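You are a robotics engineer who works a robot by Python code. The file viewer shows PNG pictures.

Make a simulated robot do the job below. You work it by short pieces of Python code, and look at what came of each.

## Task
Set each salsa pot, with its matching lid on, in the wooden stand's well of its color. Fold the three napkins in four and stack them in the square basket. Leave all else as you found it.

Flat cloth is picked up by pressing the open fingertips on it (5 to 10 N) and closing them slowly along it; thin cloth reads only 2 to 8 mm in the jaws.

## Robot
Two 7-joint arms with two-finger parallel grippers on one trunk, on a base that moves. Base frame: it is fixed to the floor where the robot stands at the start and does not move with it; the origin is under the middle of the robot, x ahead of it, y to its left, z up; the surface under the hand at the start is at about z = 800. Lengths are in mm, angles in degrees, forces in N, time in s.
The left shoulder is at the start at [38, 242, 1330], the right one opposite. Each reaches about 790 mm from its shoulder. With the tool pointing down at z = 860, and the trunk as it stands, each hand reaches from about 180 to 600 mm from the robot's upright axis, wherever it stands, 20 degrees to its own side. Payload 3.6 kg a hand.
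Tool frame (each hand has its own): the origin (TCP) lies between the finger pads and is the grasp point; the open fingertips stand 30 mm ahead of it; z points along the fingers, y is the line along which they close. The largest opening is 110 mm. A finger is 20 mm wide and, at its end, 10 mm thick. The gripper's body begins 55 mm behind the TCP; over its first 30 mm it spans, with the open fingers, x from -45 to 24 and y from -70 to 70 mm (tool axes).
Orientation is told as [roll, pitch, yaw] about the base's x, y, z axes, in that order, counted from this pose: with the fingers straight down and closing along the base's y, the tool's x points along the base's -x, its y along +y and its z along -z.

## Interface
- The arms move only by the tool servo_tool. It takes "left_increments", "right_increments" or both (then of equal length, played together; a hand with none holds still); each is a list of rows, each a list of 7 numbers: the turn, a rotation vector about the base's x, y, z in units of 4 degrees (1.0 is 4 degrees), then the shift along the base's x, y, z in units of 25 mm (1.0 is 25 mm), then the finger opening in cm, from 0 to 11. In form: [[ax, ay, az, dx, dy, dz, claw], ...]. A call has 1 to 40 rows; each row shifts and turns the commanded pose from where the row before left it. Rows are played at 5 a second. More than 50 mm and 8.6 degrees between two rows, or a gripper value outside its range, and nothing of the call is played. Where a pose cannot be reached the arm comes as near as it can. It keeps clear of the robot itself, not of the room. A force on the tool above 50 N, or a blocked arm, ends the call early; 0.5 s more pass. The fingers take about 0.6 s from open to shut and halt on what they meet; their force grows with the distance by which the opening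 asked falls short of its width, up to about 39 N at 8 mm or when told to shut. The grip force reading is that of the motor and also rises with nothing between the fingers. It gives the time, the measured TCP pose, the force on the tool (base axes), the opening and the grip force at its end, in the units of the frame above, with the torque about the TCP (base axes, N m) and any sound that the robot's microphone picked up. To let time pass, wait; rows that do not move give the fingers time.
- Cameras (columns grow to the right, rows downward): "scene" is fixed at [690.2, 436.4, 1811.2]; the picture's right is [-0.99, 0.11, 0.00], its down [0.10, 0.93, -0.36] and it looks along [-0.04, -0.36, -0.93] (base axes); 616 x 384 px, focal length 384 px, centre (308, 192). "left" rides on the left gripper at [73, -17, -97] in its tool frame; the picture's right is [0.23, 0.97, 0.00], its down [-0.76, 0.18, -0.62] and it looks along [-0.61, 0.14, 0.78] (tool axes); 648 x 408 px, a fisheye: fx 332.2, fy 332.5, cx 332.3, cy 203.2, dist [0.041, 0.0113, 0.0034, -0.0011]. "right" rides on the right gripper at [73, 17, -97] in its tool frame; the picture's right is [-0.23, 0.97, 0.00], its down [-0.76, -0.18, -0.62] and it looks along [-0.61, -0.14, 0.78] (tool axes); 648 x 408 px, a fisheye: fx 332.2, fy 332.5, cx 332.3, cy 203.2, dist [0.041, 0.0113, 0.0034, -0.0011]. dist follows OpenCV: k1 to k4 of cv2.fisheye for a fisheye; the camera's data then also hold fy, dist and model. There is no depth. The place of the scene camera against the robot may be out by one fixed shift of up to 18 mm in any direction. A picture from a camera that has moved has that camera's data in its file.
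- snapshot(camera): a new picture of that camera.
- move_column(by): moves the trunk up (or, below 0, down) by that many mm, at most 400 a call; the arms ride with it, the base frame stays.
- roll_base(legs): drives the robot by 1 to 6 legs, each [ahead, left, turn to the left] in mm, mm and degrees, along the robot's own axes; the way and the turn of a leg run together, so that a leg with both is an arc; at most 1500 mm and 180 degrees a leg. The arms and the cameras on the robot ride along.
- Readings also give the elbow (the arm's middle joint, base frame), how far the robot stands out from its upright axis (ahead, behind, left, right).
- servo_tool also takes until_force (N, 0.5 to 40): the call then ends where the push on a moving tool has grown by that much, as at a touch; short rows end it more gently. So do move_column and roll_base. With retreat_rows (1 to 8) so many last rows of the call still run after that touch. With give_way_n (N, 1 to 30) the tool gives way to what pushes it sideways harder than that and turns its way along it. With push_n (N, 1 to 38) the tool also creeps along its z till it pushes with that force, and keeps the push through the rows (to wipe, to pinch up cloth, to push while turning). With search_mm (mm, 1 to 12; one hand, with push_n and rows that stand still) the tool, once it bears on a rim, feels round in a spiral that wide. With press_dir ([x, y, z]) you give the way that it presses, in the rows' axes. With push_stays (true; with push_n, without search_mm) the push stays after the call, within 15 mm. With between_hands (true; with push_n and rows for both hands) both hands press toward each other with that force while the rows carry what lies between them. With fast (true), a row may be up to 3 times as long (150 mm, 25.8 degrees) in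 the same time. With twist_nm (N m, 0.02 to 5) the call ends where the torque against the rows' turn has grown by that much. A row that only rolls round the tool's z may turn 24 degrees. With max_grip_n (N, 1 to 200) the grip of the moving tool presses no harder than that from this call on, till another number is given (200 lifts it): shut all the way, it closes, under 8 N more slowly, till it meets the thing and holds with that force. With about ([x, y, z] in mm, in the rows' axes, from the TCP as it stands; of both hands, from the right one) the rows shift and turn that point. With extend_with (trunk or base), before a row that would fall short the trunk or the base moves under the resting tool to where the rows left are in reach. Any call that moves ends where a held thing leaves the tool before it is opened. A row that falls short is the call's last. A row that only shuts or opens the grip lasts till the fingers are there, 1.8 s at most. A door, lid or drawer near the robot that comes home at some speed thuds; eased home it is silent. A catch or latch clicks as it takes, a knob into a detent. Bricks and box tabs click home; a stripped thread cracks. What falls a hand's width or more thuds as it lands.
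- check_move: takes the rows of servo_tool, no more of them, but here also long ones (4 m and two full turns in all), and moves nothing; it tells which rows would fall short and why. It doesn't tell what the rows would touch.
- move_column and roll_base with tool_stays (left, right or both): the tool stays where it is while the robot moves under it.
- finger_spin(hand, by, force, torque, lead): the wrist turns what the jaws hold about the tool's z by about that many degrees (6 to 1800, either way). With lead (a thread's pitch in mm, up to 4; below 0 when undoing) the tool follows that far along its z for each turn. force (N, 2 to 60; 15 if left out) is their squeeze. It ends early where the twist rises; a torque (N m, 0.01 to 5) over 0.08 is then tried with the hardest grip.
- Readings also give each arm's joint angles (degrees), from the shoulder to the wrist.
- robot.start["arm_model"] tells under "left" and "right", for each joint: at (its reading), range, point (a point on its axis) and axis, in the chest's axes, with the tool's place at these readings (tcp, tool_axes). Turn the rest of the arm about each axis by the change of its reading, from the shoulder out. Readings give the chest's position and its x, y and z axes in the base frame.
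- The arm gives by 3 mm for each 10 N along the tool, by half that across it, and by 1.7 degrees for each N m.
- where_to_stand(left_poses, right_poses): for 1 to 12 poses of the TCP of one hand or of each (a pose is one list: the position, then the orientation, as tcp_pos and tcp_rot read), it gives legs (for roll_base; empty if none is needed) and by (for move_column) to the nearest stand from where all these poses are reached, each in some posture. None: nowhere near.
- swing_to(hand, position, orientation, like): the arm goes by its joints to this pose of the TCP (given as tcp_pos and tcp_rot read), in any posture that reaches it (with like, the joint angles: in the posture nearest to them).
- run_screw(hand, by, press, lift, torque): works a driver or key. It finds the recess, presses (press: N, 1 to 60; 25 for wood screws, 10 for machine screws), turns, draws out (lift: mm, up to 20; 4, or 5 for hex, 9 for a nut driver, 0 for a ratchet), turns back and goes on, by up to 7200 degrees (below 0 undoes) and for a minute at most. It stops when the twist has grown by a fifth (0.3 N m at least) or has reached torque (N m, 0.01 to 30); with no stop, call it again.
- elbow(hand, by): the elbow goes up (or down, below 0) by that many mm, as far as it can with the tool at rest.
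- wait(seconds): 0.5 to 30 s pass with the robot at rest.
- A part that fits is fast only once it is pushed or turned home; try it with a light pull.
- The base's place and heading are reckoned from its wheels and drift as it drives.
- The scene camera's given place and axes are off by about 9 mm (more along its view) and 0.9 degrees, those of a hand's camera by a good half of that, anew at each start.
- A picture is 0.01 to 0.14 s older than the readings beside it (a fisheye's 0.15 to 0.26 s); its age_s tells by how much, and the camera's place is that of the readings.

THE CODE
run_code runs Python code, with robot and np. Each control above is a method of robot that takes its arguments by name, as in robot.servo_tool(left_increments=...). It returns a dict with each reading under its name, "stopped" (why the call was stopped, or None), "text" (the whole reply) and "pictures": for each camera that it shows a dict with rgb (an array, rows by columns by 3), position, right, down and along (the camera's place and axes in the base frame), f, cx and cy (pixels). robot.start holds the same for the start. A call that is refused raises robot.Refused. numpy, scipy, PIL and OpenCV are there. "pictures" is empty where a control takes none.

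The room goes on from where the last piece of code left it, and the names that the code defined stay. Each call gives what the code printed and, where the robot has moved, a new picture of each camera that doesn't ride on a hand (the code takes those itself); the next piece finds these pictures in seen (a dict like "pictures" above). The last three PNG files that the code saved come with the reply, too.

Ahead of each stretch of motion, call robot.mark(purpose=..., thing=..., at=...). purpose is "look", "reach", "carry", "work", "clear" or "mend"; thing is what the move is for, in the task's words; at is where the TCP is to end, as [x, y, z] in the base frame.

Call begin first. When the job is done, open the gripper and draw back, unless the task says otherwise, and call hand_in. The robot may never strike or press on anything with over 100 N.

Request:
begin()

```text
The code runs in /workdir/runs/start0.
clock: 0.0
left_tcp_pos: [286.5, 499.4, 1046.7]
left_tcp_rot: [0.4, -0.1, 0.1]
left_contact_force: [0.0, 0.0, 0.0]
left_wrist_torque: [0.0, 0.0, 0.0]
left_opening: 110.1
left_grip_force: 0.1
left_joint angles: [22.6, 102.6, -48.0, 115.9, 108.1, -70.6, 38.8]
left_elbow: [40.1, 551.1, 1381.1]
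right_tcp_pos: [376.3, -161.8, 1032.0]
right_tcp_rot: [0.0, 0.4, 0.1]
right_contact_force: [0.0, 0.0, 0.0]
right_wrist_torque: [0.0, 0.0, 0.0]
right_opening: 110.1
right_grip_force: 0.0
right_joint angles: [75.0, 42.5, -89.8, 116.7, -138.9, 103.3, -137.6]
right_elbow: [276.1, -431.0, 1254.0]
trunk travel left (down, up): [-445.0, 319.0]
robot x, y, heading: [-2.1, -1.7, -0.2]
stands out: [440.0, 270.0, 620.0, 490.0]
chest position: [18.2, 0.2, 1331.0]
chest axes: [[0.9988, 0.0, -0.0497], [0.0, 1.0, -0.0001], [0.0497, 0.0001, 0.9988]]
at 0 s; pictures: scene
```

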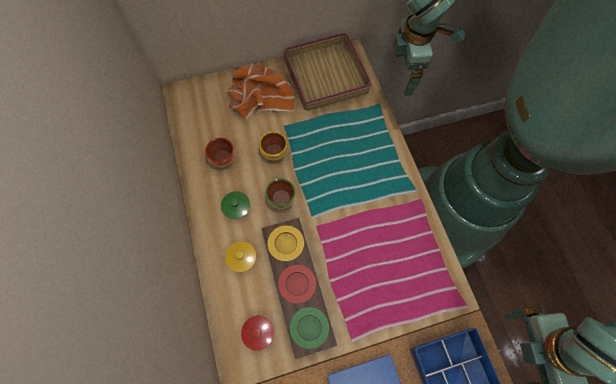

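```python
from PIL import Image
import cv2, json
print(robot.start.keys())
for k,v in robot.start.items():
    if k not in('pictures','text'): print(k,v)
P={}
for c in ['scene','left','right']:
    r=robot.snapshot(camera=c)
    p=r['pictures'][c]; P[c]=p
    print(c,{k:v for k,v in p.items() if k!='rgb'})
    im=Image.fromarray(p['rgb']); s=3 if c=='scene' else 2
    im.resize((im.width*s,im.height*s),Image.LANCZOS).save(c+'.png')
```

```text
dict_keys(['stopped', 'text', 'clock', 'left_tcp_pos', 'left_tcp_rot', 'left_contact_force', 'left_wrist_torque', 'left_opening', 'left_grip_force', 'left_joint angles', 'left_elbow', 'right_tcp_pos', 'right_tcp_rot', 'right_contact_force', 'right_wrist_torque', 'right_opening', 'right_grip_force', 'right_joint angles', 'right_elbow', 'trunk travel left (down, up)', 'robot x, y, heading', 'stands out', 'chest position', 'chest axes', 'pictures', 'arm_model'])
stopped None
clock 0.0
left_tcp_pos [286.5, 499.4, 1046.7]
left_tcp_rot [0.4, -0.1, 0.1]
left_contact_force [0.0, 0.0, 0.0]
left_wrist_torque [0.0, 0.0, 0.0]
left_opening 110.1
left_grip_force 0.1
left_joint angles [22.6, 102.6, -48.0, 115.9, 108.1, -70.6, 38.8]
left_elbow [40.1, 551.1, 1381.1]
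right_tcp_pos [376.3, -161.8, 1032.0]
right_tcp_rot [0.0, 0.4, 0.1]
right_contact_force [0.0, 0.0, 0.0]
right_wrist_torque [0.0, 0.0, 0.0]
right_opening 110.1
right_grip_force 0.0
right_joint angles [75.0, 42.5, -89.8, 116.7, -138.9, 103.3, -137.6]
right_elbow [276.1, -431.0, 1254.0]
trunk travel left (down, up) [-445.0, 319.0]
robot x, y, heading [-2.1, -1.7, -0.2]
stands out [440.0, 270.0, 620.0, 490.0]
chest position [18.2, 0.2, 1331.0]
chest axes [[0.9988, 0.0, -0.0497], [0.0, 1.0, -0.0001], [0.0497, 0.0001, 0.9988]]
arm_model {'left': {'at': [22.63, 102.62, -47.95, 115.89, 108.07, -70.61, 38.78], 'range': [[-66.0, 170.0], [-23.0, 147.0], [-147.0, 147.0], [2.0, 144.0], [-164.0, 164.0], [-164.0, 164.0], [-172.0, 172.0]], 'point': [[19.5, 173.5, 0.3], [19.5, 241.5, 0.3], [11.7, 332.9, 19.2], [19.5, 550.7, 51.2], [106.4, 552.6, 9.1], [271.7, 497.7, -80.5], [274.6, 498.1, -135.4]], 'axis': [[0.0, -1.0, -0.0001], [0.9229, 0.0, 0.3851], [0.0841, -0.9758, -0.2018], [-0.4337, 0.1464, -0.8891], [-0.8438, 0.2801, 0.4577], [-0.5658, -0.6802, 0.466], [-0.0524, -0.0076, 0.9986]], 'slides': [False, False, False, False, False, False, False], 'tcp': [281.6, 499.1, -270.3], 'tool_axes': [[-0.9986, -0.0025, -0.0524], [-0.0029, 1.0, 0.0074], [0.0524, 0.0076, -0.9986]]}, 'right': {'at': [75.04, 42.49, -89.8, 116.65, -138.93, 103.25, -137.57], 'range': [[-66.0, 170.0], [-23.0, 147.0], [-147.0, 147.0], [2.0, 144.0], [-164.0, 164.0], [-164.0, 164.0], [-172.0, 172.0]], 'point': [[19.5, -173.9, 0.2], [19.5, -241.9, 0.2], [86.2, -305.1, -17.6], [260.9, -431.1, -64.1], [312.4, -350.4, -77.5], [364.2, -162.0, -90.7], [366.5, -162.0, -145.6]], 'axis': [[0.0, -1.0, -0.0001], [-0.2579, 0.0001, -0.9662], [0.7125, -0.6754, -0.1903], [0.2556, -0.0027, 0.9668], [0.2644, 0.9621, -0.0672], [-0.5636, 0.6382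, -0.5244], [0.0422, 0.0, -0.9991]], 'slides': [False, False, False, False, False, False, False], 'tcp': [372.2, -162.0, -280.5], 'tool_axes': [[-0.9991, -0.0017, -0.0422], [-0.0017, 1.0, -0.0001], [0.0422, 0.0, -0.9991]]}}
scene {'position': array([ 690.2,  436.4, 1811.2]), 'right': array([-0.9942,  0.1076,  0.    ]), 'down': array([ 0.1003,  0.9268, -0.3619]), 'along': array([-0.0389, -0.3598, -0.9322]), 'f': 383.7, 'cx': 308.0, 'cy': 192.0, 'age_s': 0.04}
left {'position': array([ 213.6,  481.2, 1143.8]), 'right': array([-0.2296,  0.9733,  0.0059]), 'down': array([0.7596, 0.1754, 0.6264]), 'along': array([ 0.6086,  0.1483, -0.7794]), 'f': 332.2, 'cx': 332.3, 'cy': 203.2, 'fy': 332.5, 'dist': array([ 0.041 ,  0.0113,  0.0034, -0.0011]), 'model': 'fisheye', 'age_s': 0.187}
right {'position': array([ 303.6, -143.8, 1130.1]), 'right': array([ 0.2256,  0.9742, -0.0025]), 'down': array([ 0.7665, -0.1758,  0.6177]), 'along': array([ 0.6013, -0.1413, -0.7864]), 'f': 332.2, 'cx': 332.3, 'cy': 203.2, 'fy': 332.5, 'dist': array([ 0.041 ,  0.0113,  0.0034, -0.0011]), 'model': 'fisheye', 'age_s': 0.178}
at 0 s; pictures: scene.png, left.png, right.png
```

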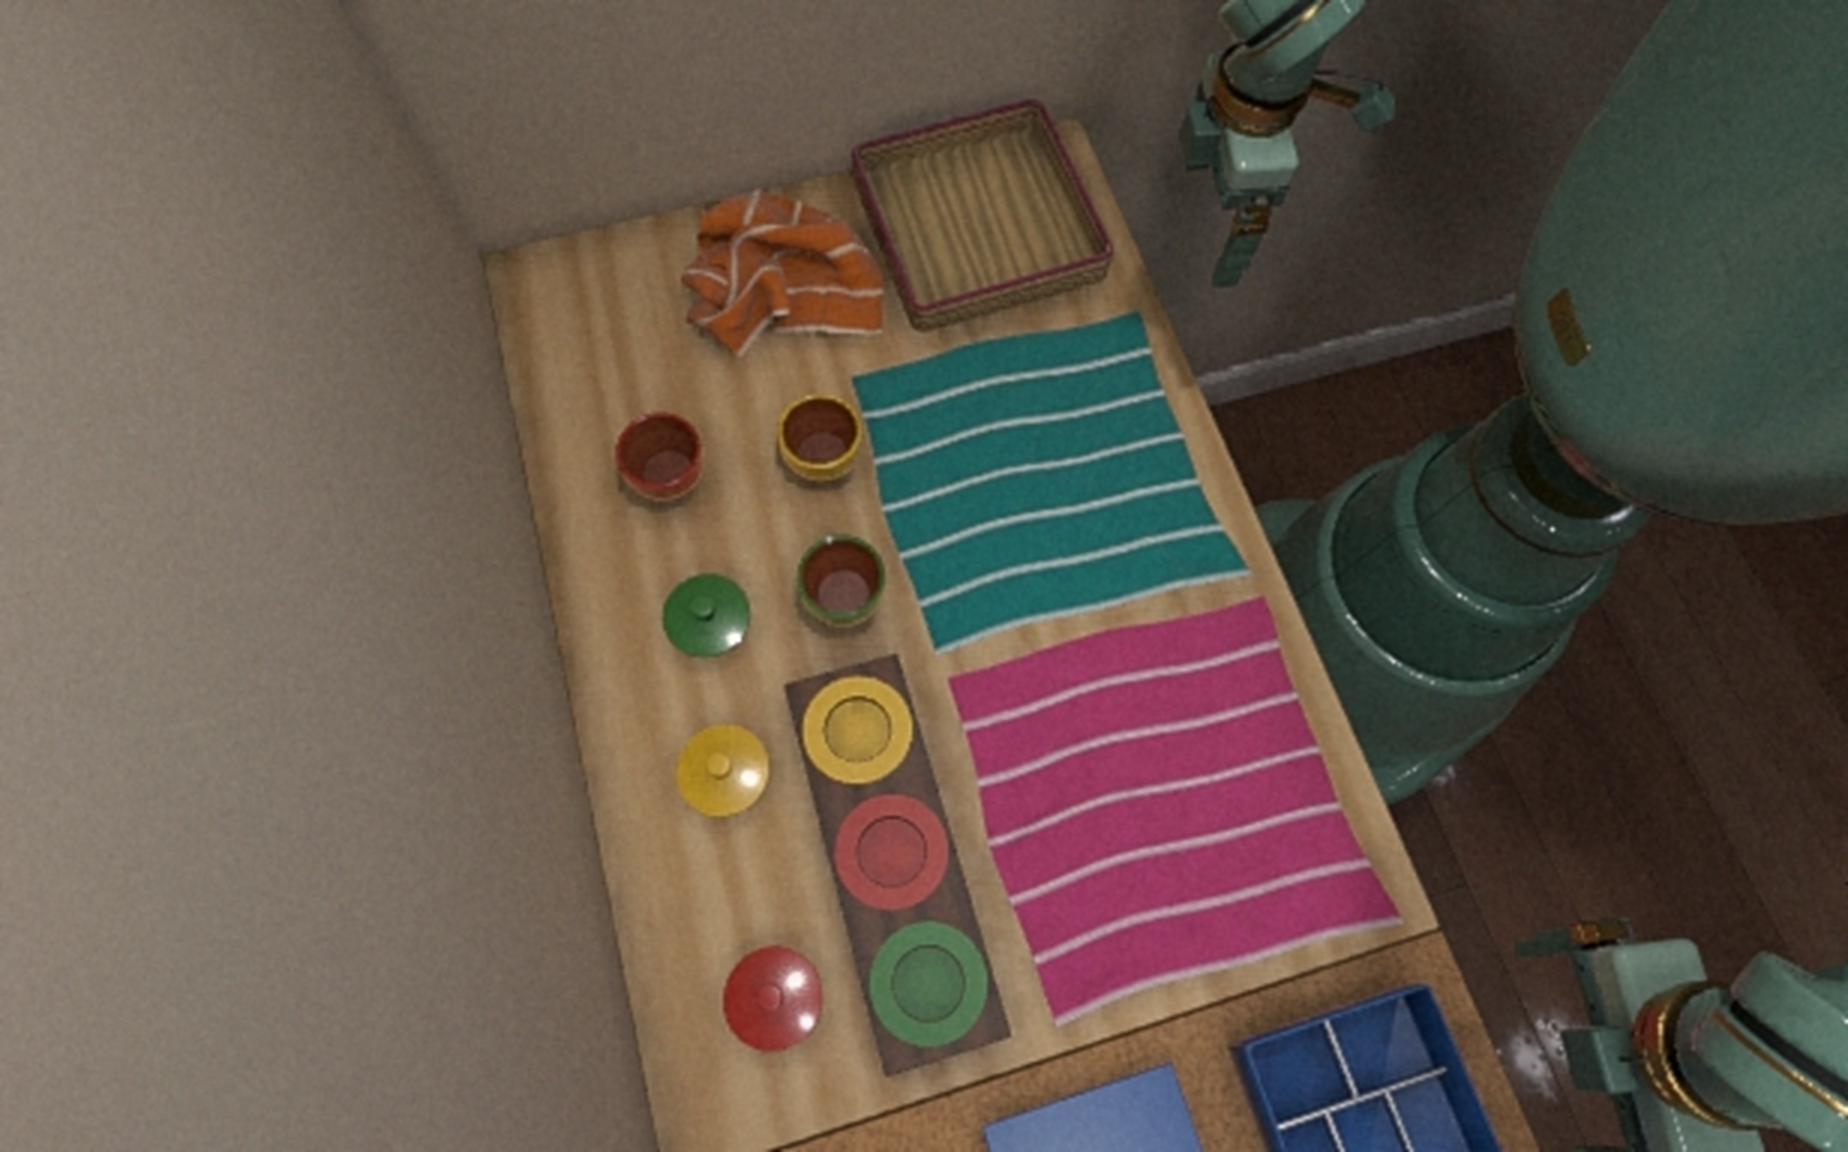

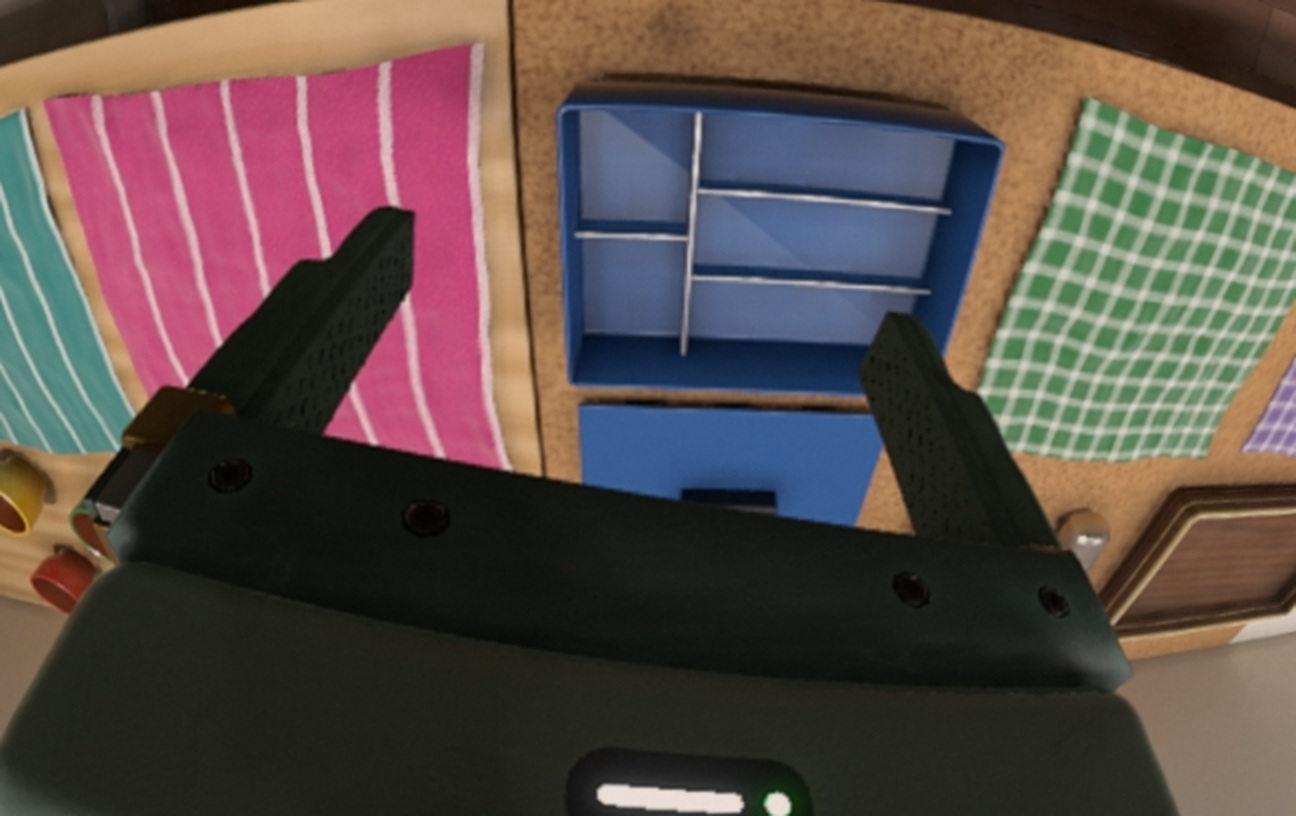

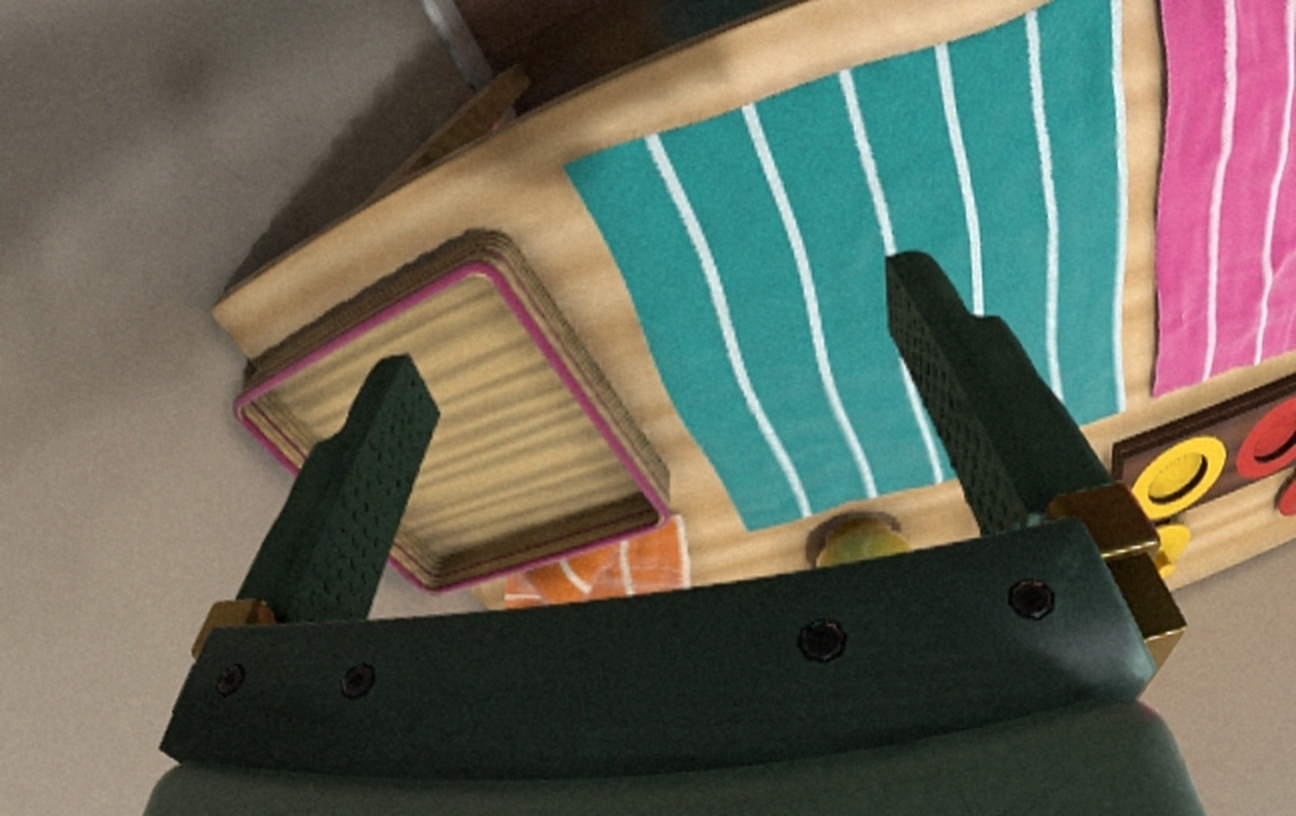

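```python
from scipy.spatial.transform import Rotation as Rot
from PIL import ImageDraw
def snap(c,n=1):
    ps=[robot.snapshot(camera=c)['pictures'][c] for i in range(n)]
    p=dict(ps[-1]); p['rgb']=np.mean([q['rgb'].astype(float) for q in ps],0).round().astype(np.uint8); return p
def ray(p,u,v):
    if p.get('model')=='fisheye':
        K=np.array([[p['f'],0,p['cx']],[0,p['fy'],p['cy']],[0,0,1.]])
        x=(u-p['cx'])/p['f']; y=(v-p['cy'])/p['fy']; td=np.hypot(x,y); t=td; k=p['dist']
        for i in range(20): t=td/(1+k[0]*t**2+k[1]*t**4+k[2]*t**6+k[3]*t**8)
        d=np.array([np.sin(t)*x/td,np.sin(t)*y/td,np.cos(t)])
    else: d=np.array([(u-p['cx'])/p['f'],(v-p['cy'])/p['f'],1.])
    d=d[0]*p['right']+d[1]*p['down']+d[2]*p['along']; return d/np.linalg.norm(d)
def onz(p,u,v,z):
    d=ray(p,u,v); o=p['position']; return o+d*(z-o[2])/d[2]
def proj(p,X):
    X=np.asarray(X,float); D=X-p['position']
    x=D@p['right']; y=D@p['down']; z=D@p['along']
    if p.get('model')=='fisheye':
        r=np.hypot(x,y)+1e-9; t=np.arctan2(r,z); k=p['dist']; td=t*(1+k[0]*t**2+k[1]*t**4+k[2]*t**6+k[3]*t**8)
        return np.stack([p['cx']+p['f']*td*x/r,p['cy']+p['fy']*td*y/r],-1)
    return np.stack([p['cx']+p['f']*x/z,p['cy']+p['f']*y/z],-1)
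def tri(*obs):
    A=np.zeros((3,3));b=np.zeros(3)
    for p,u,v in obs:
        d=ray(p,u,v);M=np.eye(3)-np.outer(d,d);A+=M;b+=M@p['position']
    X=np.linalg.solve(A,b)
    return X,[round(float(np.linalg.norm(np.cross(X-p['position'],ray(p,u,v)))),1) for p,u,v in obs]
def ortho(p,z,xr=(250,1000),yr=(-550,500),s=1.5,name=None,grid=50):
    # up = +x, left = +y
    xs=np.arange(xr[1],xr[0],-1/s); ys=np.arange(yr[1],yr[0],-1/s)
    Y,X=np.meshgrid(ys,xs); uv=proj(p,np.stack([X,Y,np.full_like(X,z)],-1)).astype(np.float32)
    im=cv2.remap(p['rgb'],uv[...,0],uv[...,1],cv2.INTER_CUBIC)
    if name:
        I=Image.fromarray(im); d=ImageDraw.Draw(I,'RGBA')
        for x in range(int(np.ceil(xr[0]/grid)*grid),int(xr[1]),grid):
            v=(xr[1]-x)*s; d.line([(0,v),(I.width,v)],fill=(255,255,255,70)); d.text((2,v-11),str(x),fill=(255,255,0,255))
        for y in range(int(np.ceil(yr[0]/grid)*grid),int(yr[1]),grid):
            u=(yr[1]-y)*s; d.line([(u,0),(u,I.height)],fill=(255,255,255,70)); d.text((u+2,2),str(y),fill=(255,255,0,255))
        I.save(name)
    return im
def show(p,name,s=2,box=None,gain=1.0):
    im=Image.fromarray(np.clip(p['rgb']*gain,0,255).astype(np.uint8))
    if box: im=im.crop(box)
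    im.resize((int(im.width*s),int(im.height*s)),Image.LANCZOS).save(name)
S0=snap('scene',12); L0=snap('left',4); R0=snap('right',4)
np.set_printoptions(precision=1,suppress=True)
# common points
print('teal near-right',tri((S0,1141/3-.33,313/3-.33),(R0,566/2,165/2)))
print('teal far-right',tri((S0,853/3-.33,378/3-.33),(R0,748/2,531/2)))
print('teal far-left',tri((S0,936/3-.33,654/3-.33),(R0,1125/2,410/2)))
print('pink far-right',tri((S0,949/3-.33,677/3-.33),(R0,1154/2,397/2)))
print('pink near-right',tri((S0,1266/3-.33,597/3-.33),(L0,45/2,100/2)))
print('pink near-left',tri((S0,1402/3-.33,921/3-.33),(L0,484/2,43/2)))
print('teal near-left',tri((S0,1250/3-.33,573/3-.33),(L0,26/2,109/2)))
print('yellow well',tri((S0,857/3-.33,729/3-.33),(R0,1178/2,478/2)))
print('table corner',tri((S0,1080/3-.33,120/3-.33),(R0,212/2,312/2)))
print('basket rim near-left',tri((S0,1110/3-.33,252/3-.33),(R0,485/2,268/2)))
print('basket rim far-left',tri((S0,918/3-.33,310/3-.33),(R0,666/2,519/2)))
print('basket rim near-right',tri((S0,1037/3-.33,102/3-.33),(R0,238/2,409/2)))
print('basket rim far-right',tri((S0,855/3-.33,152/3-.33),(R0,433/2,591/2)))
ortho(S0,800,name='o1.png'); ortho(R0,800,name='o2.png'); ortho(L0,800,name='o3.png')
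```

```text
teal near-right (array([ 393.6, -218.4,  801.1]), [2.1, 2.1])
teal far-right (array([ 695.3, -173.1,  796.1]), [4.9, 4.9])
teal far-left (array([642.2, 125.8, 797.7]), [5.3, 5.3])
pink far-right (array([633.1, 149.1, 799.6]), [5.0, 5.0])
pink near-right (array([332. ,  99.7, 790.5]), [3.2, 3.2])
pink near-left (array([277.7, 401.1, 789.6]), [2.3, 2.3])
teal near-left (array([340.5,  72.6, 784.9]), [3.7, 3.7])
yellow well (array([720.1, 191.7, 811.4]), [5.4, 5.4])
table corner (array([ 416.2, -482.5,  793.1]), [1.5, 1.5])
basket rim near-left (array([ 423.6, -266.4,  839.8]), [3.8, 3.8])
basket rim far-left (array([ 624.5, -220.9,  835.1]), [4.1, 4.1])
basket rim near-right (array([ 470.5, -471.1,  835.1]), [3.6, 3.6])
basket rim far-right (array([ 671.5, -421.9,  835.3]), [5.6, 5.6])
at 0 s; pictures: o1.png, o2.png, o3.png
```

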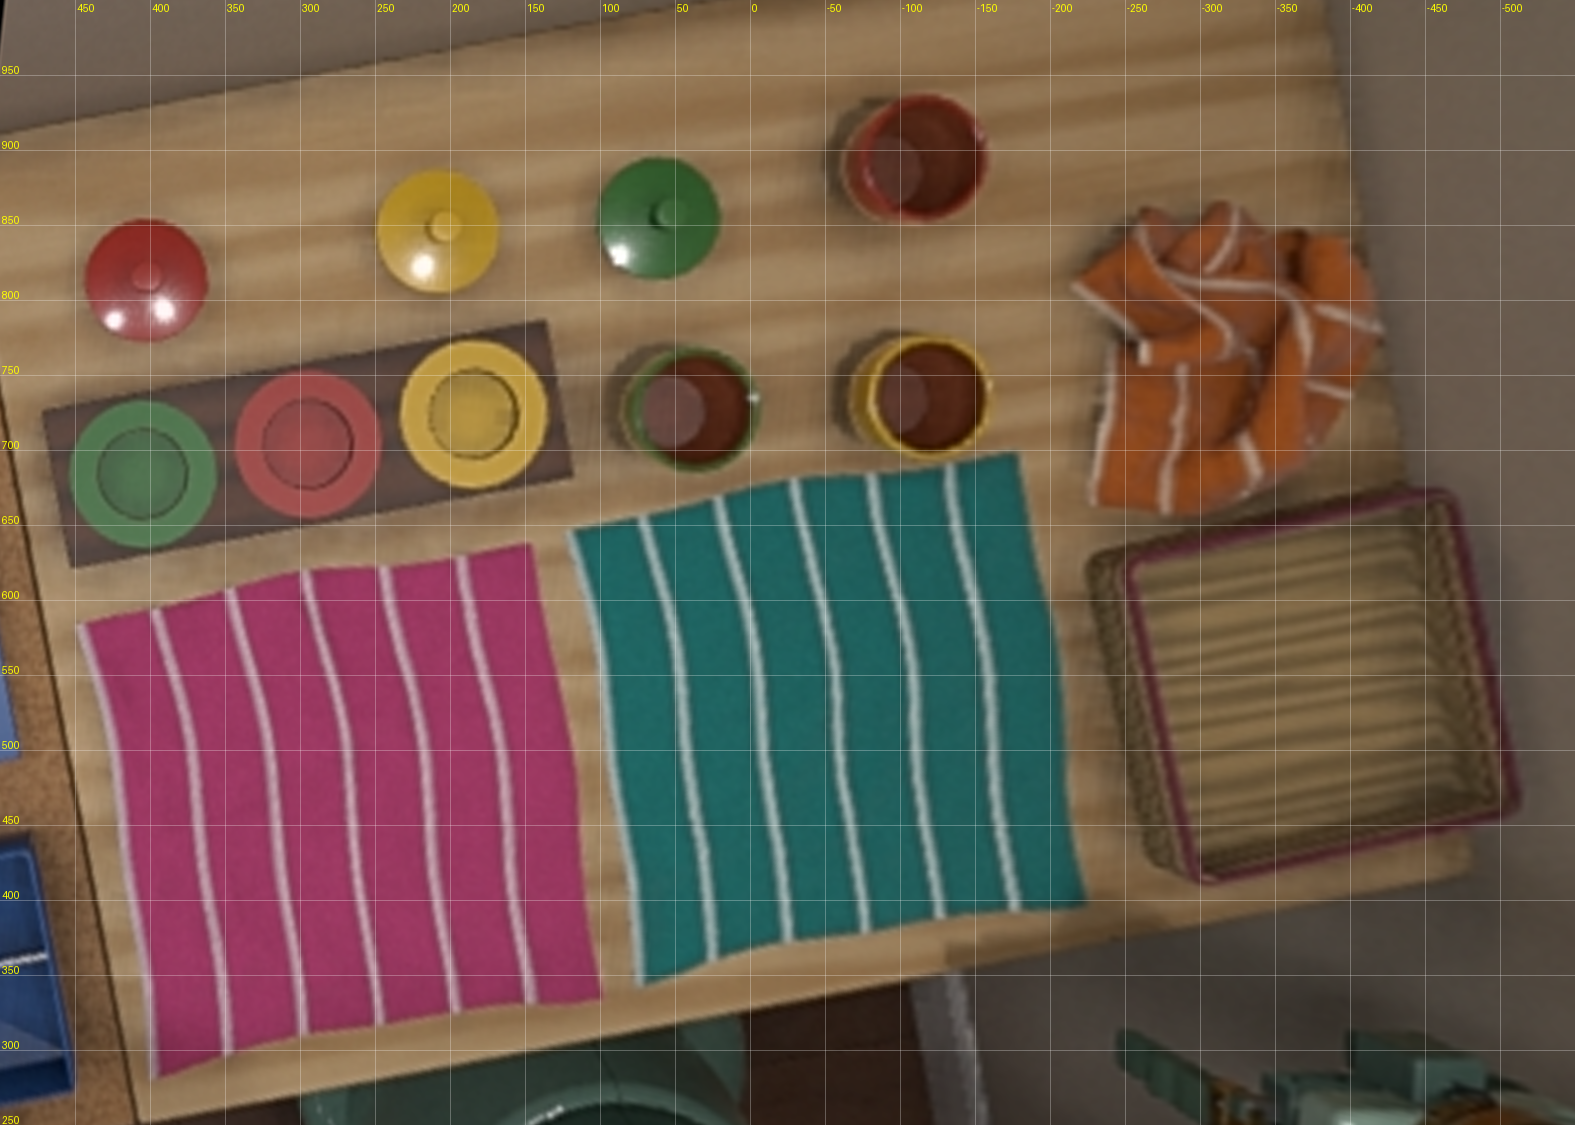

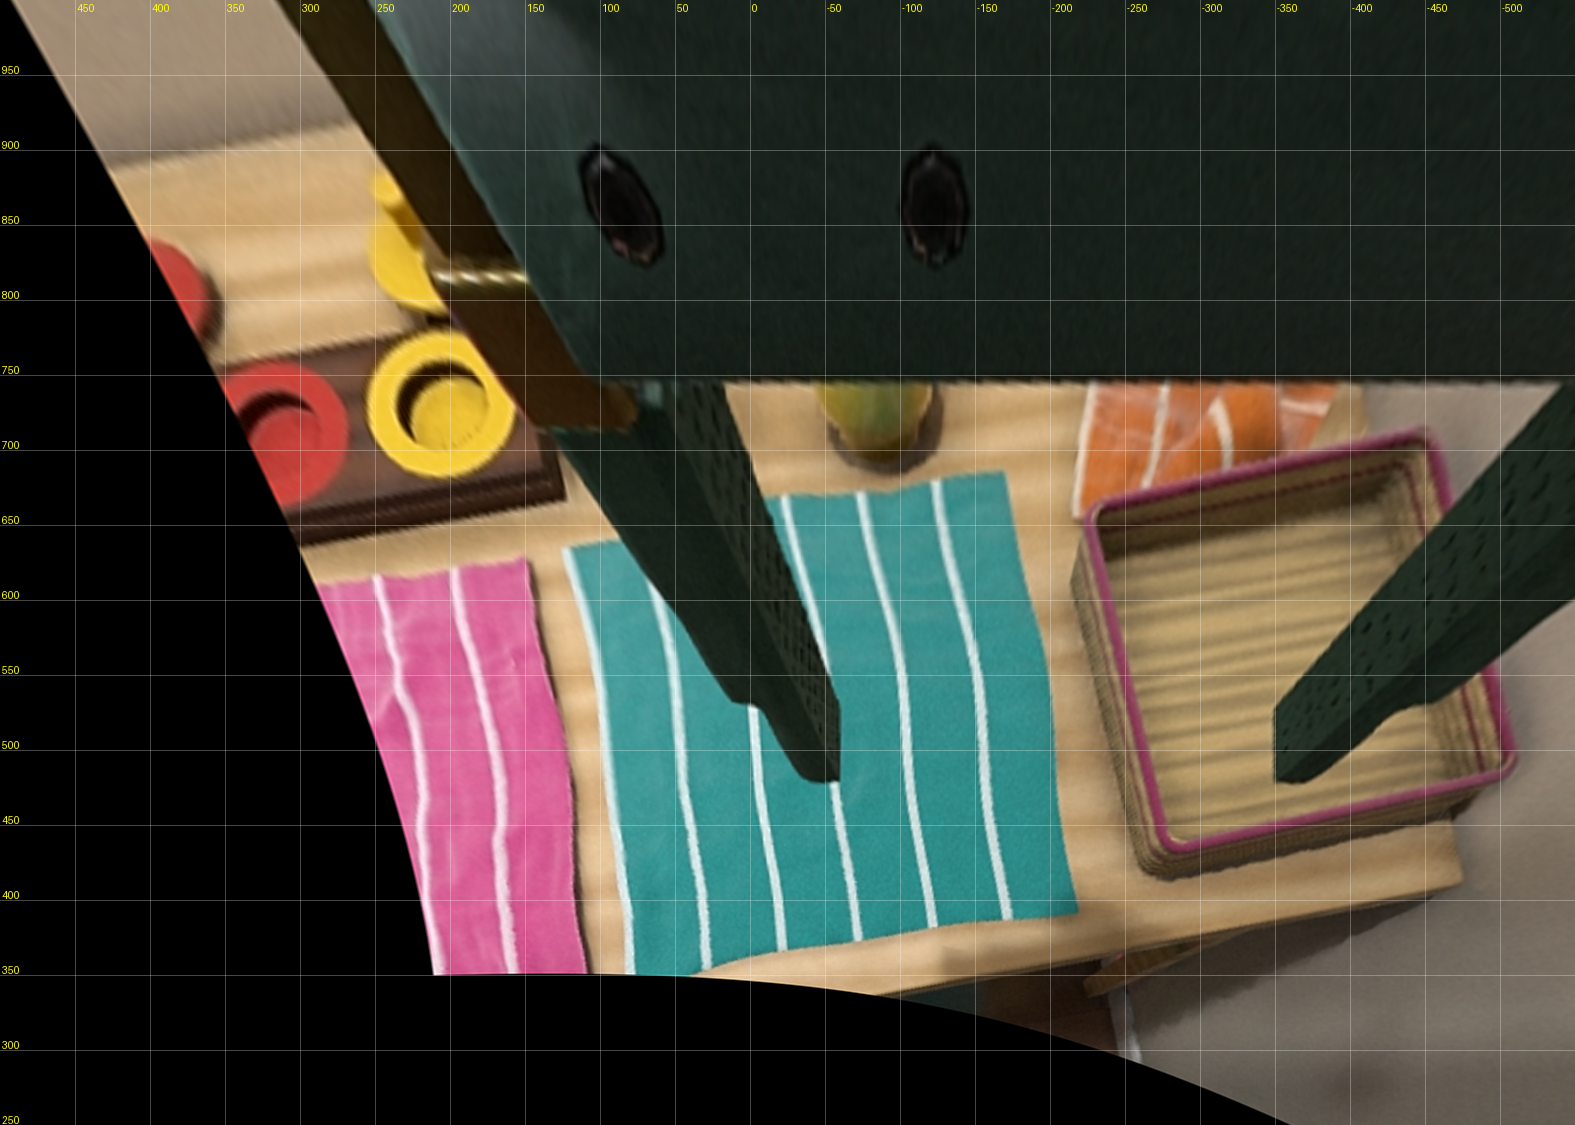

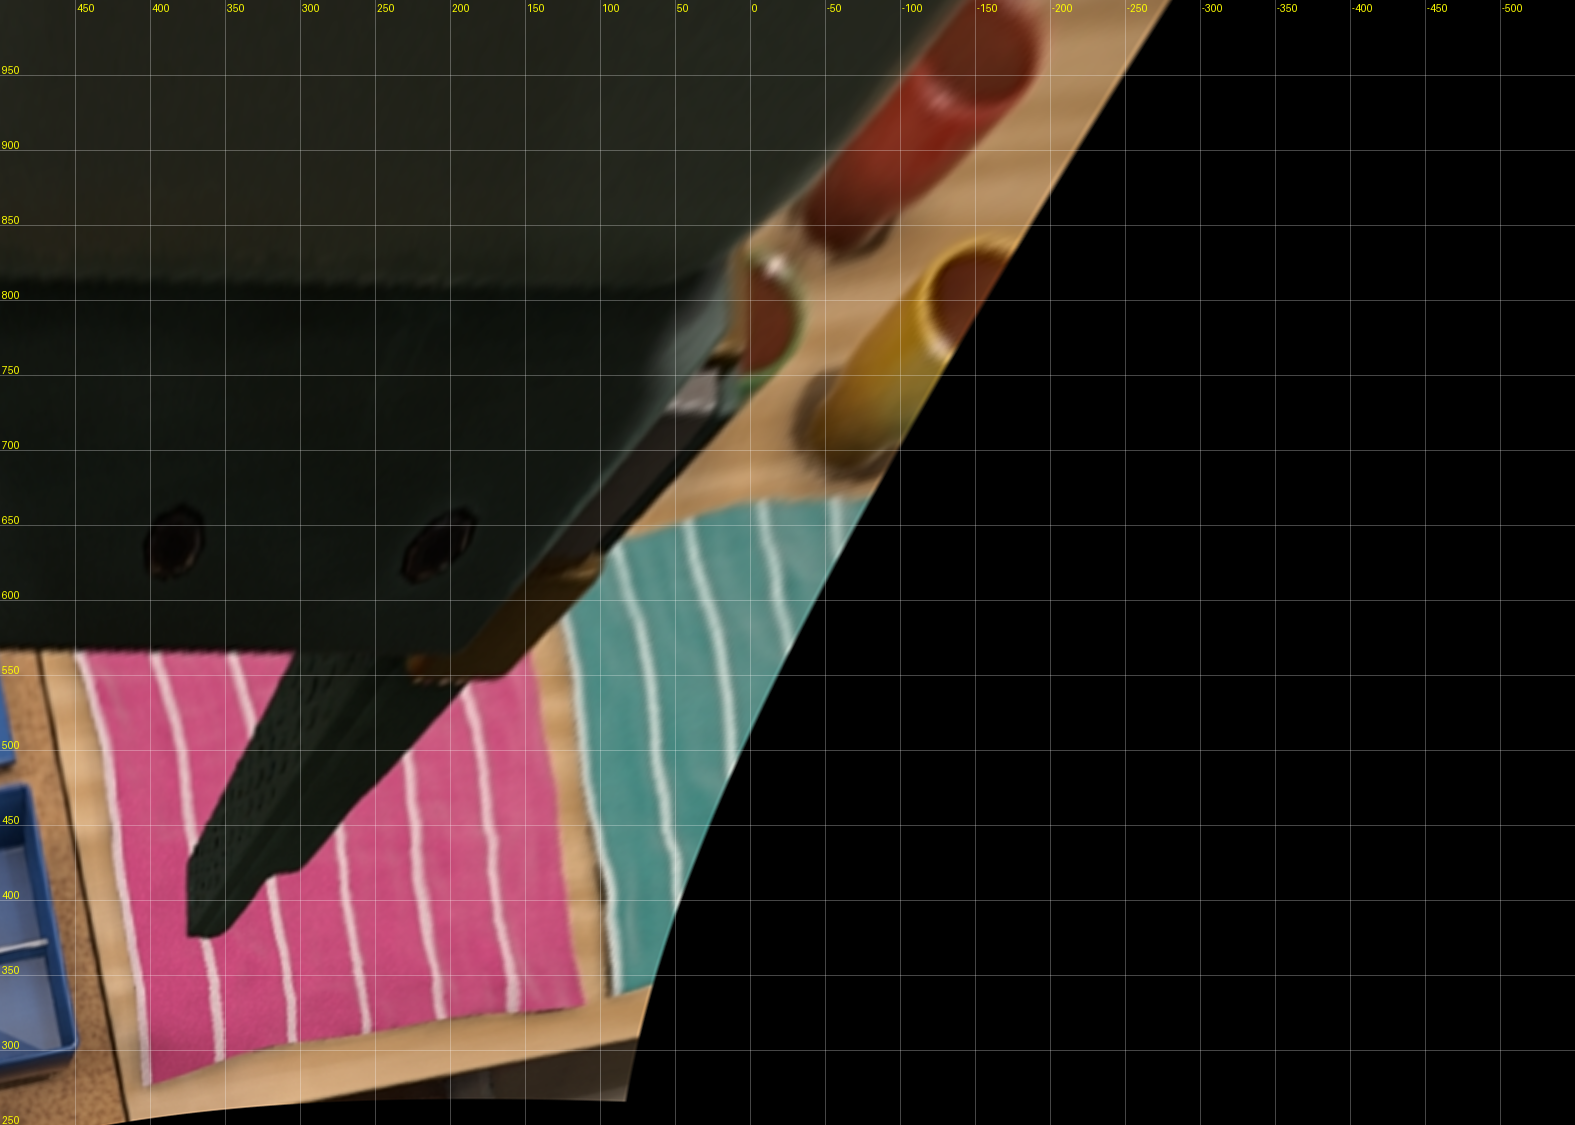

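```python
R0m=np.diag([-1.,1,-1])
def Rm(rpy): return Rot.from_euler('xyz',rpy,degrees=True).as_matrix()@R0m
st=robot.start
def overlay(p,pts,name,s=3,box=None,gain=1.3,lines=()):
    im=Image.fromarray(np.clip(p['rgb']*gain,0,255).astype(np.uint8)); x0,y0=(box[0],box[1]) if box else (0,0)
    if box: im=im.crop(box)
    im=im.resize((int(im.width*s),int(im.height*s)),Image.LANCZOS); d=ImageDraw.Draw(im)
    for X in pts:
        u,v=(proj(p,X)-[x0,y0]+.5)*s; d.ellipse([u-2,v-2,u+2,v+2],fill=(255,0,0))
    for L in lines:
        uv=(proj(p,np.array(L))-[x0,y0]+.5)*s; d.line([tuple(a) for a in uv],fill=(0,255,255))
    im.save(name); return im
def circ(c,r,n=48): 
    t=np.linspace(0,2*np.pi,n+1); return np.stack([c[0]+r*np.cos(t),c[1]+r*np.sin(t),np.full_like(t,c[2])],-1)
def tips(s,h):
    R=Rm(s[h+'_tcp_rot']); t=np.array(s[h+'_tcp_pos']); o=s[h+'_opening']/2
    return [[t+R@np.array([a,sg*(o+b),30]) for a,b in [(-10,0),(10,0),(10,10),(-10,10),(-10,0)]] for sg in(1,-1)]
lines=tips(st,'left')+tips(st,'right')
for z,r in [(0,270),(300,200),(600,130),(800,100),(1000,80)]: lines.append(circ([0,0,z],r))
overlay(S0,[],'a.png',s=4,box=(330,0,616,384),lines=lines,gain=1.6)
show(S0,'b.png',s=7,box=(190,110,350,370),gain=1.3)
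show(S0,'c.png',s=10,box=(215,25,385,130),gain=1.5)
for nm,h,pos in [('ypot','right',[733,-85,850]),('gpot','right',[725,60,850]),('rpot','right',[885,-80,850]),('rwell','right',[700,300,870]),('gwell','left',[680,405,870]),('rlid','left',[810,400,850]),('glid','left',[850,65,850])]:
    for rot in ([0,0,10],[0,-25,10]):
        r=robot.where_to_stand(**{h+'_poses':[pos+rot]}); print(nm,rot,r.get('text'))
```

```text
ypot [0, 0, 10] legs: [[225.0, 0.0, 0.0]]
by: -200.0
ypot [0, -25, 10] legs: [[75.0, 0.0, 0.0]]
by: -300.0
gpot [0, 0, 10] legs: [[150.0, 75.0, 0.0], [0.0, 0.0, 15.0]]
by: -200.0
gpot [0, -25, 10] legs: [[150.0, 75.0, 0.0]]
by: -200.0
rpot [0, 0, 10] legs: [[225.0, 0.0, 0.0], [0.0, 0.0, 30.0]]
by: -200.0
rpot [0, -25, 10] legs: [[225.0, 0.0, 0.0], [0.0, 0.0, 15.0]]
by: -200.0
rwell [0, 0, 10] legs: [[75.0, 75.0, 0.0], [0.0, 0.0, 60.0]]
by: -200.0
rwell [0, -25, 10] legs: [[75.0, 75.0, 0.0], [0.0, 0.0, 30.0]]
by: -300.0
gwell [0, 0, 10] legs: [[150.0, 0.0, 0.0]]
by: -200.0
gwell [0, -25, 10] legs: [[75.0, 0.0, 0.0]]
by: -200.0
rlid [0, 0, 10] legs: [[225.0, 0.0, 0.0], [0.0, 0.0, -15.0]]
by: -200.0
rlid [0, -25, 10] legs: [[225.0, 0.0, 0.0]]
by: -200.0
glid [0, 0, 10] legs: [[225.0, -150.0, 0.0], [0.0, 0.0, -15.0]]
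by: -200.0
glid [0, -25, 10] legs: [[225.0, -75.0, 0.0]]
by: -200.0
at 0 s; pictures: scene, a.png, b.png, c.png
```

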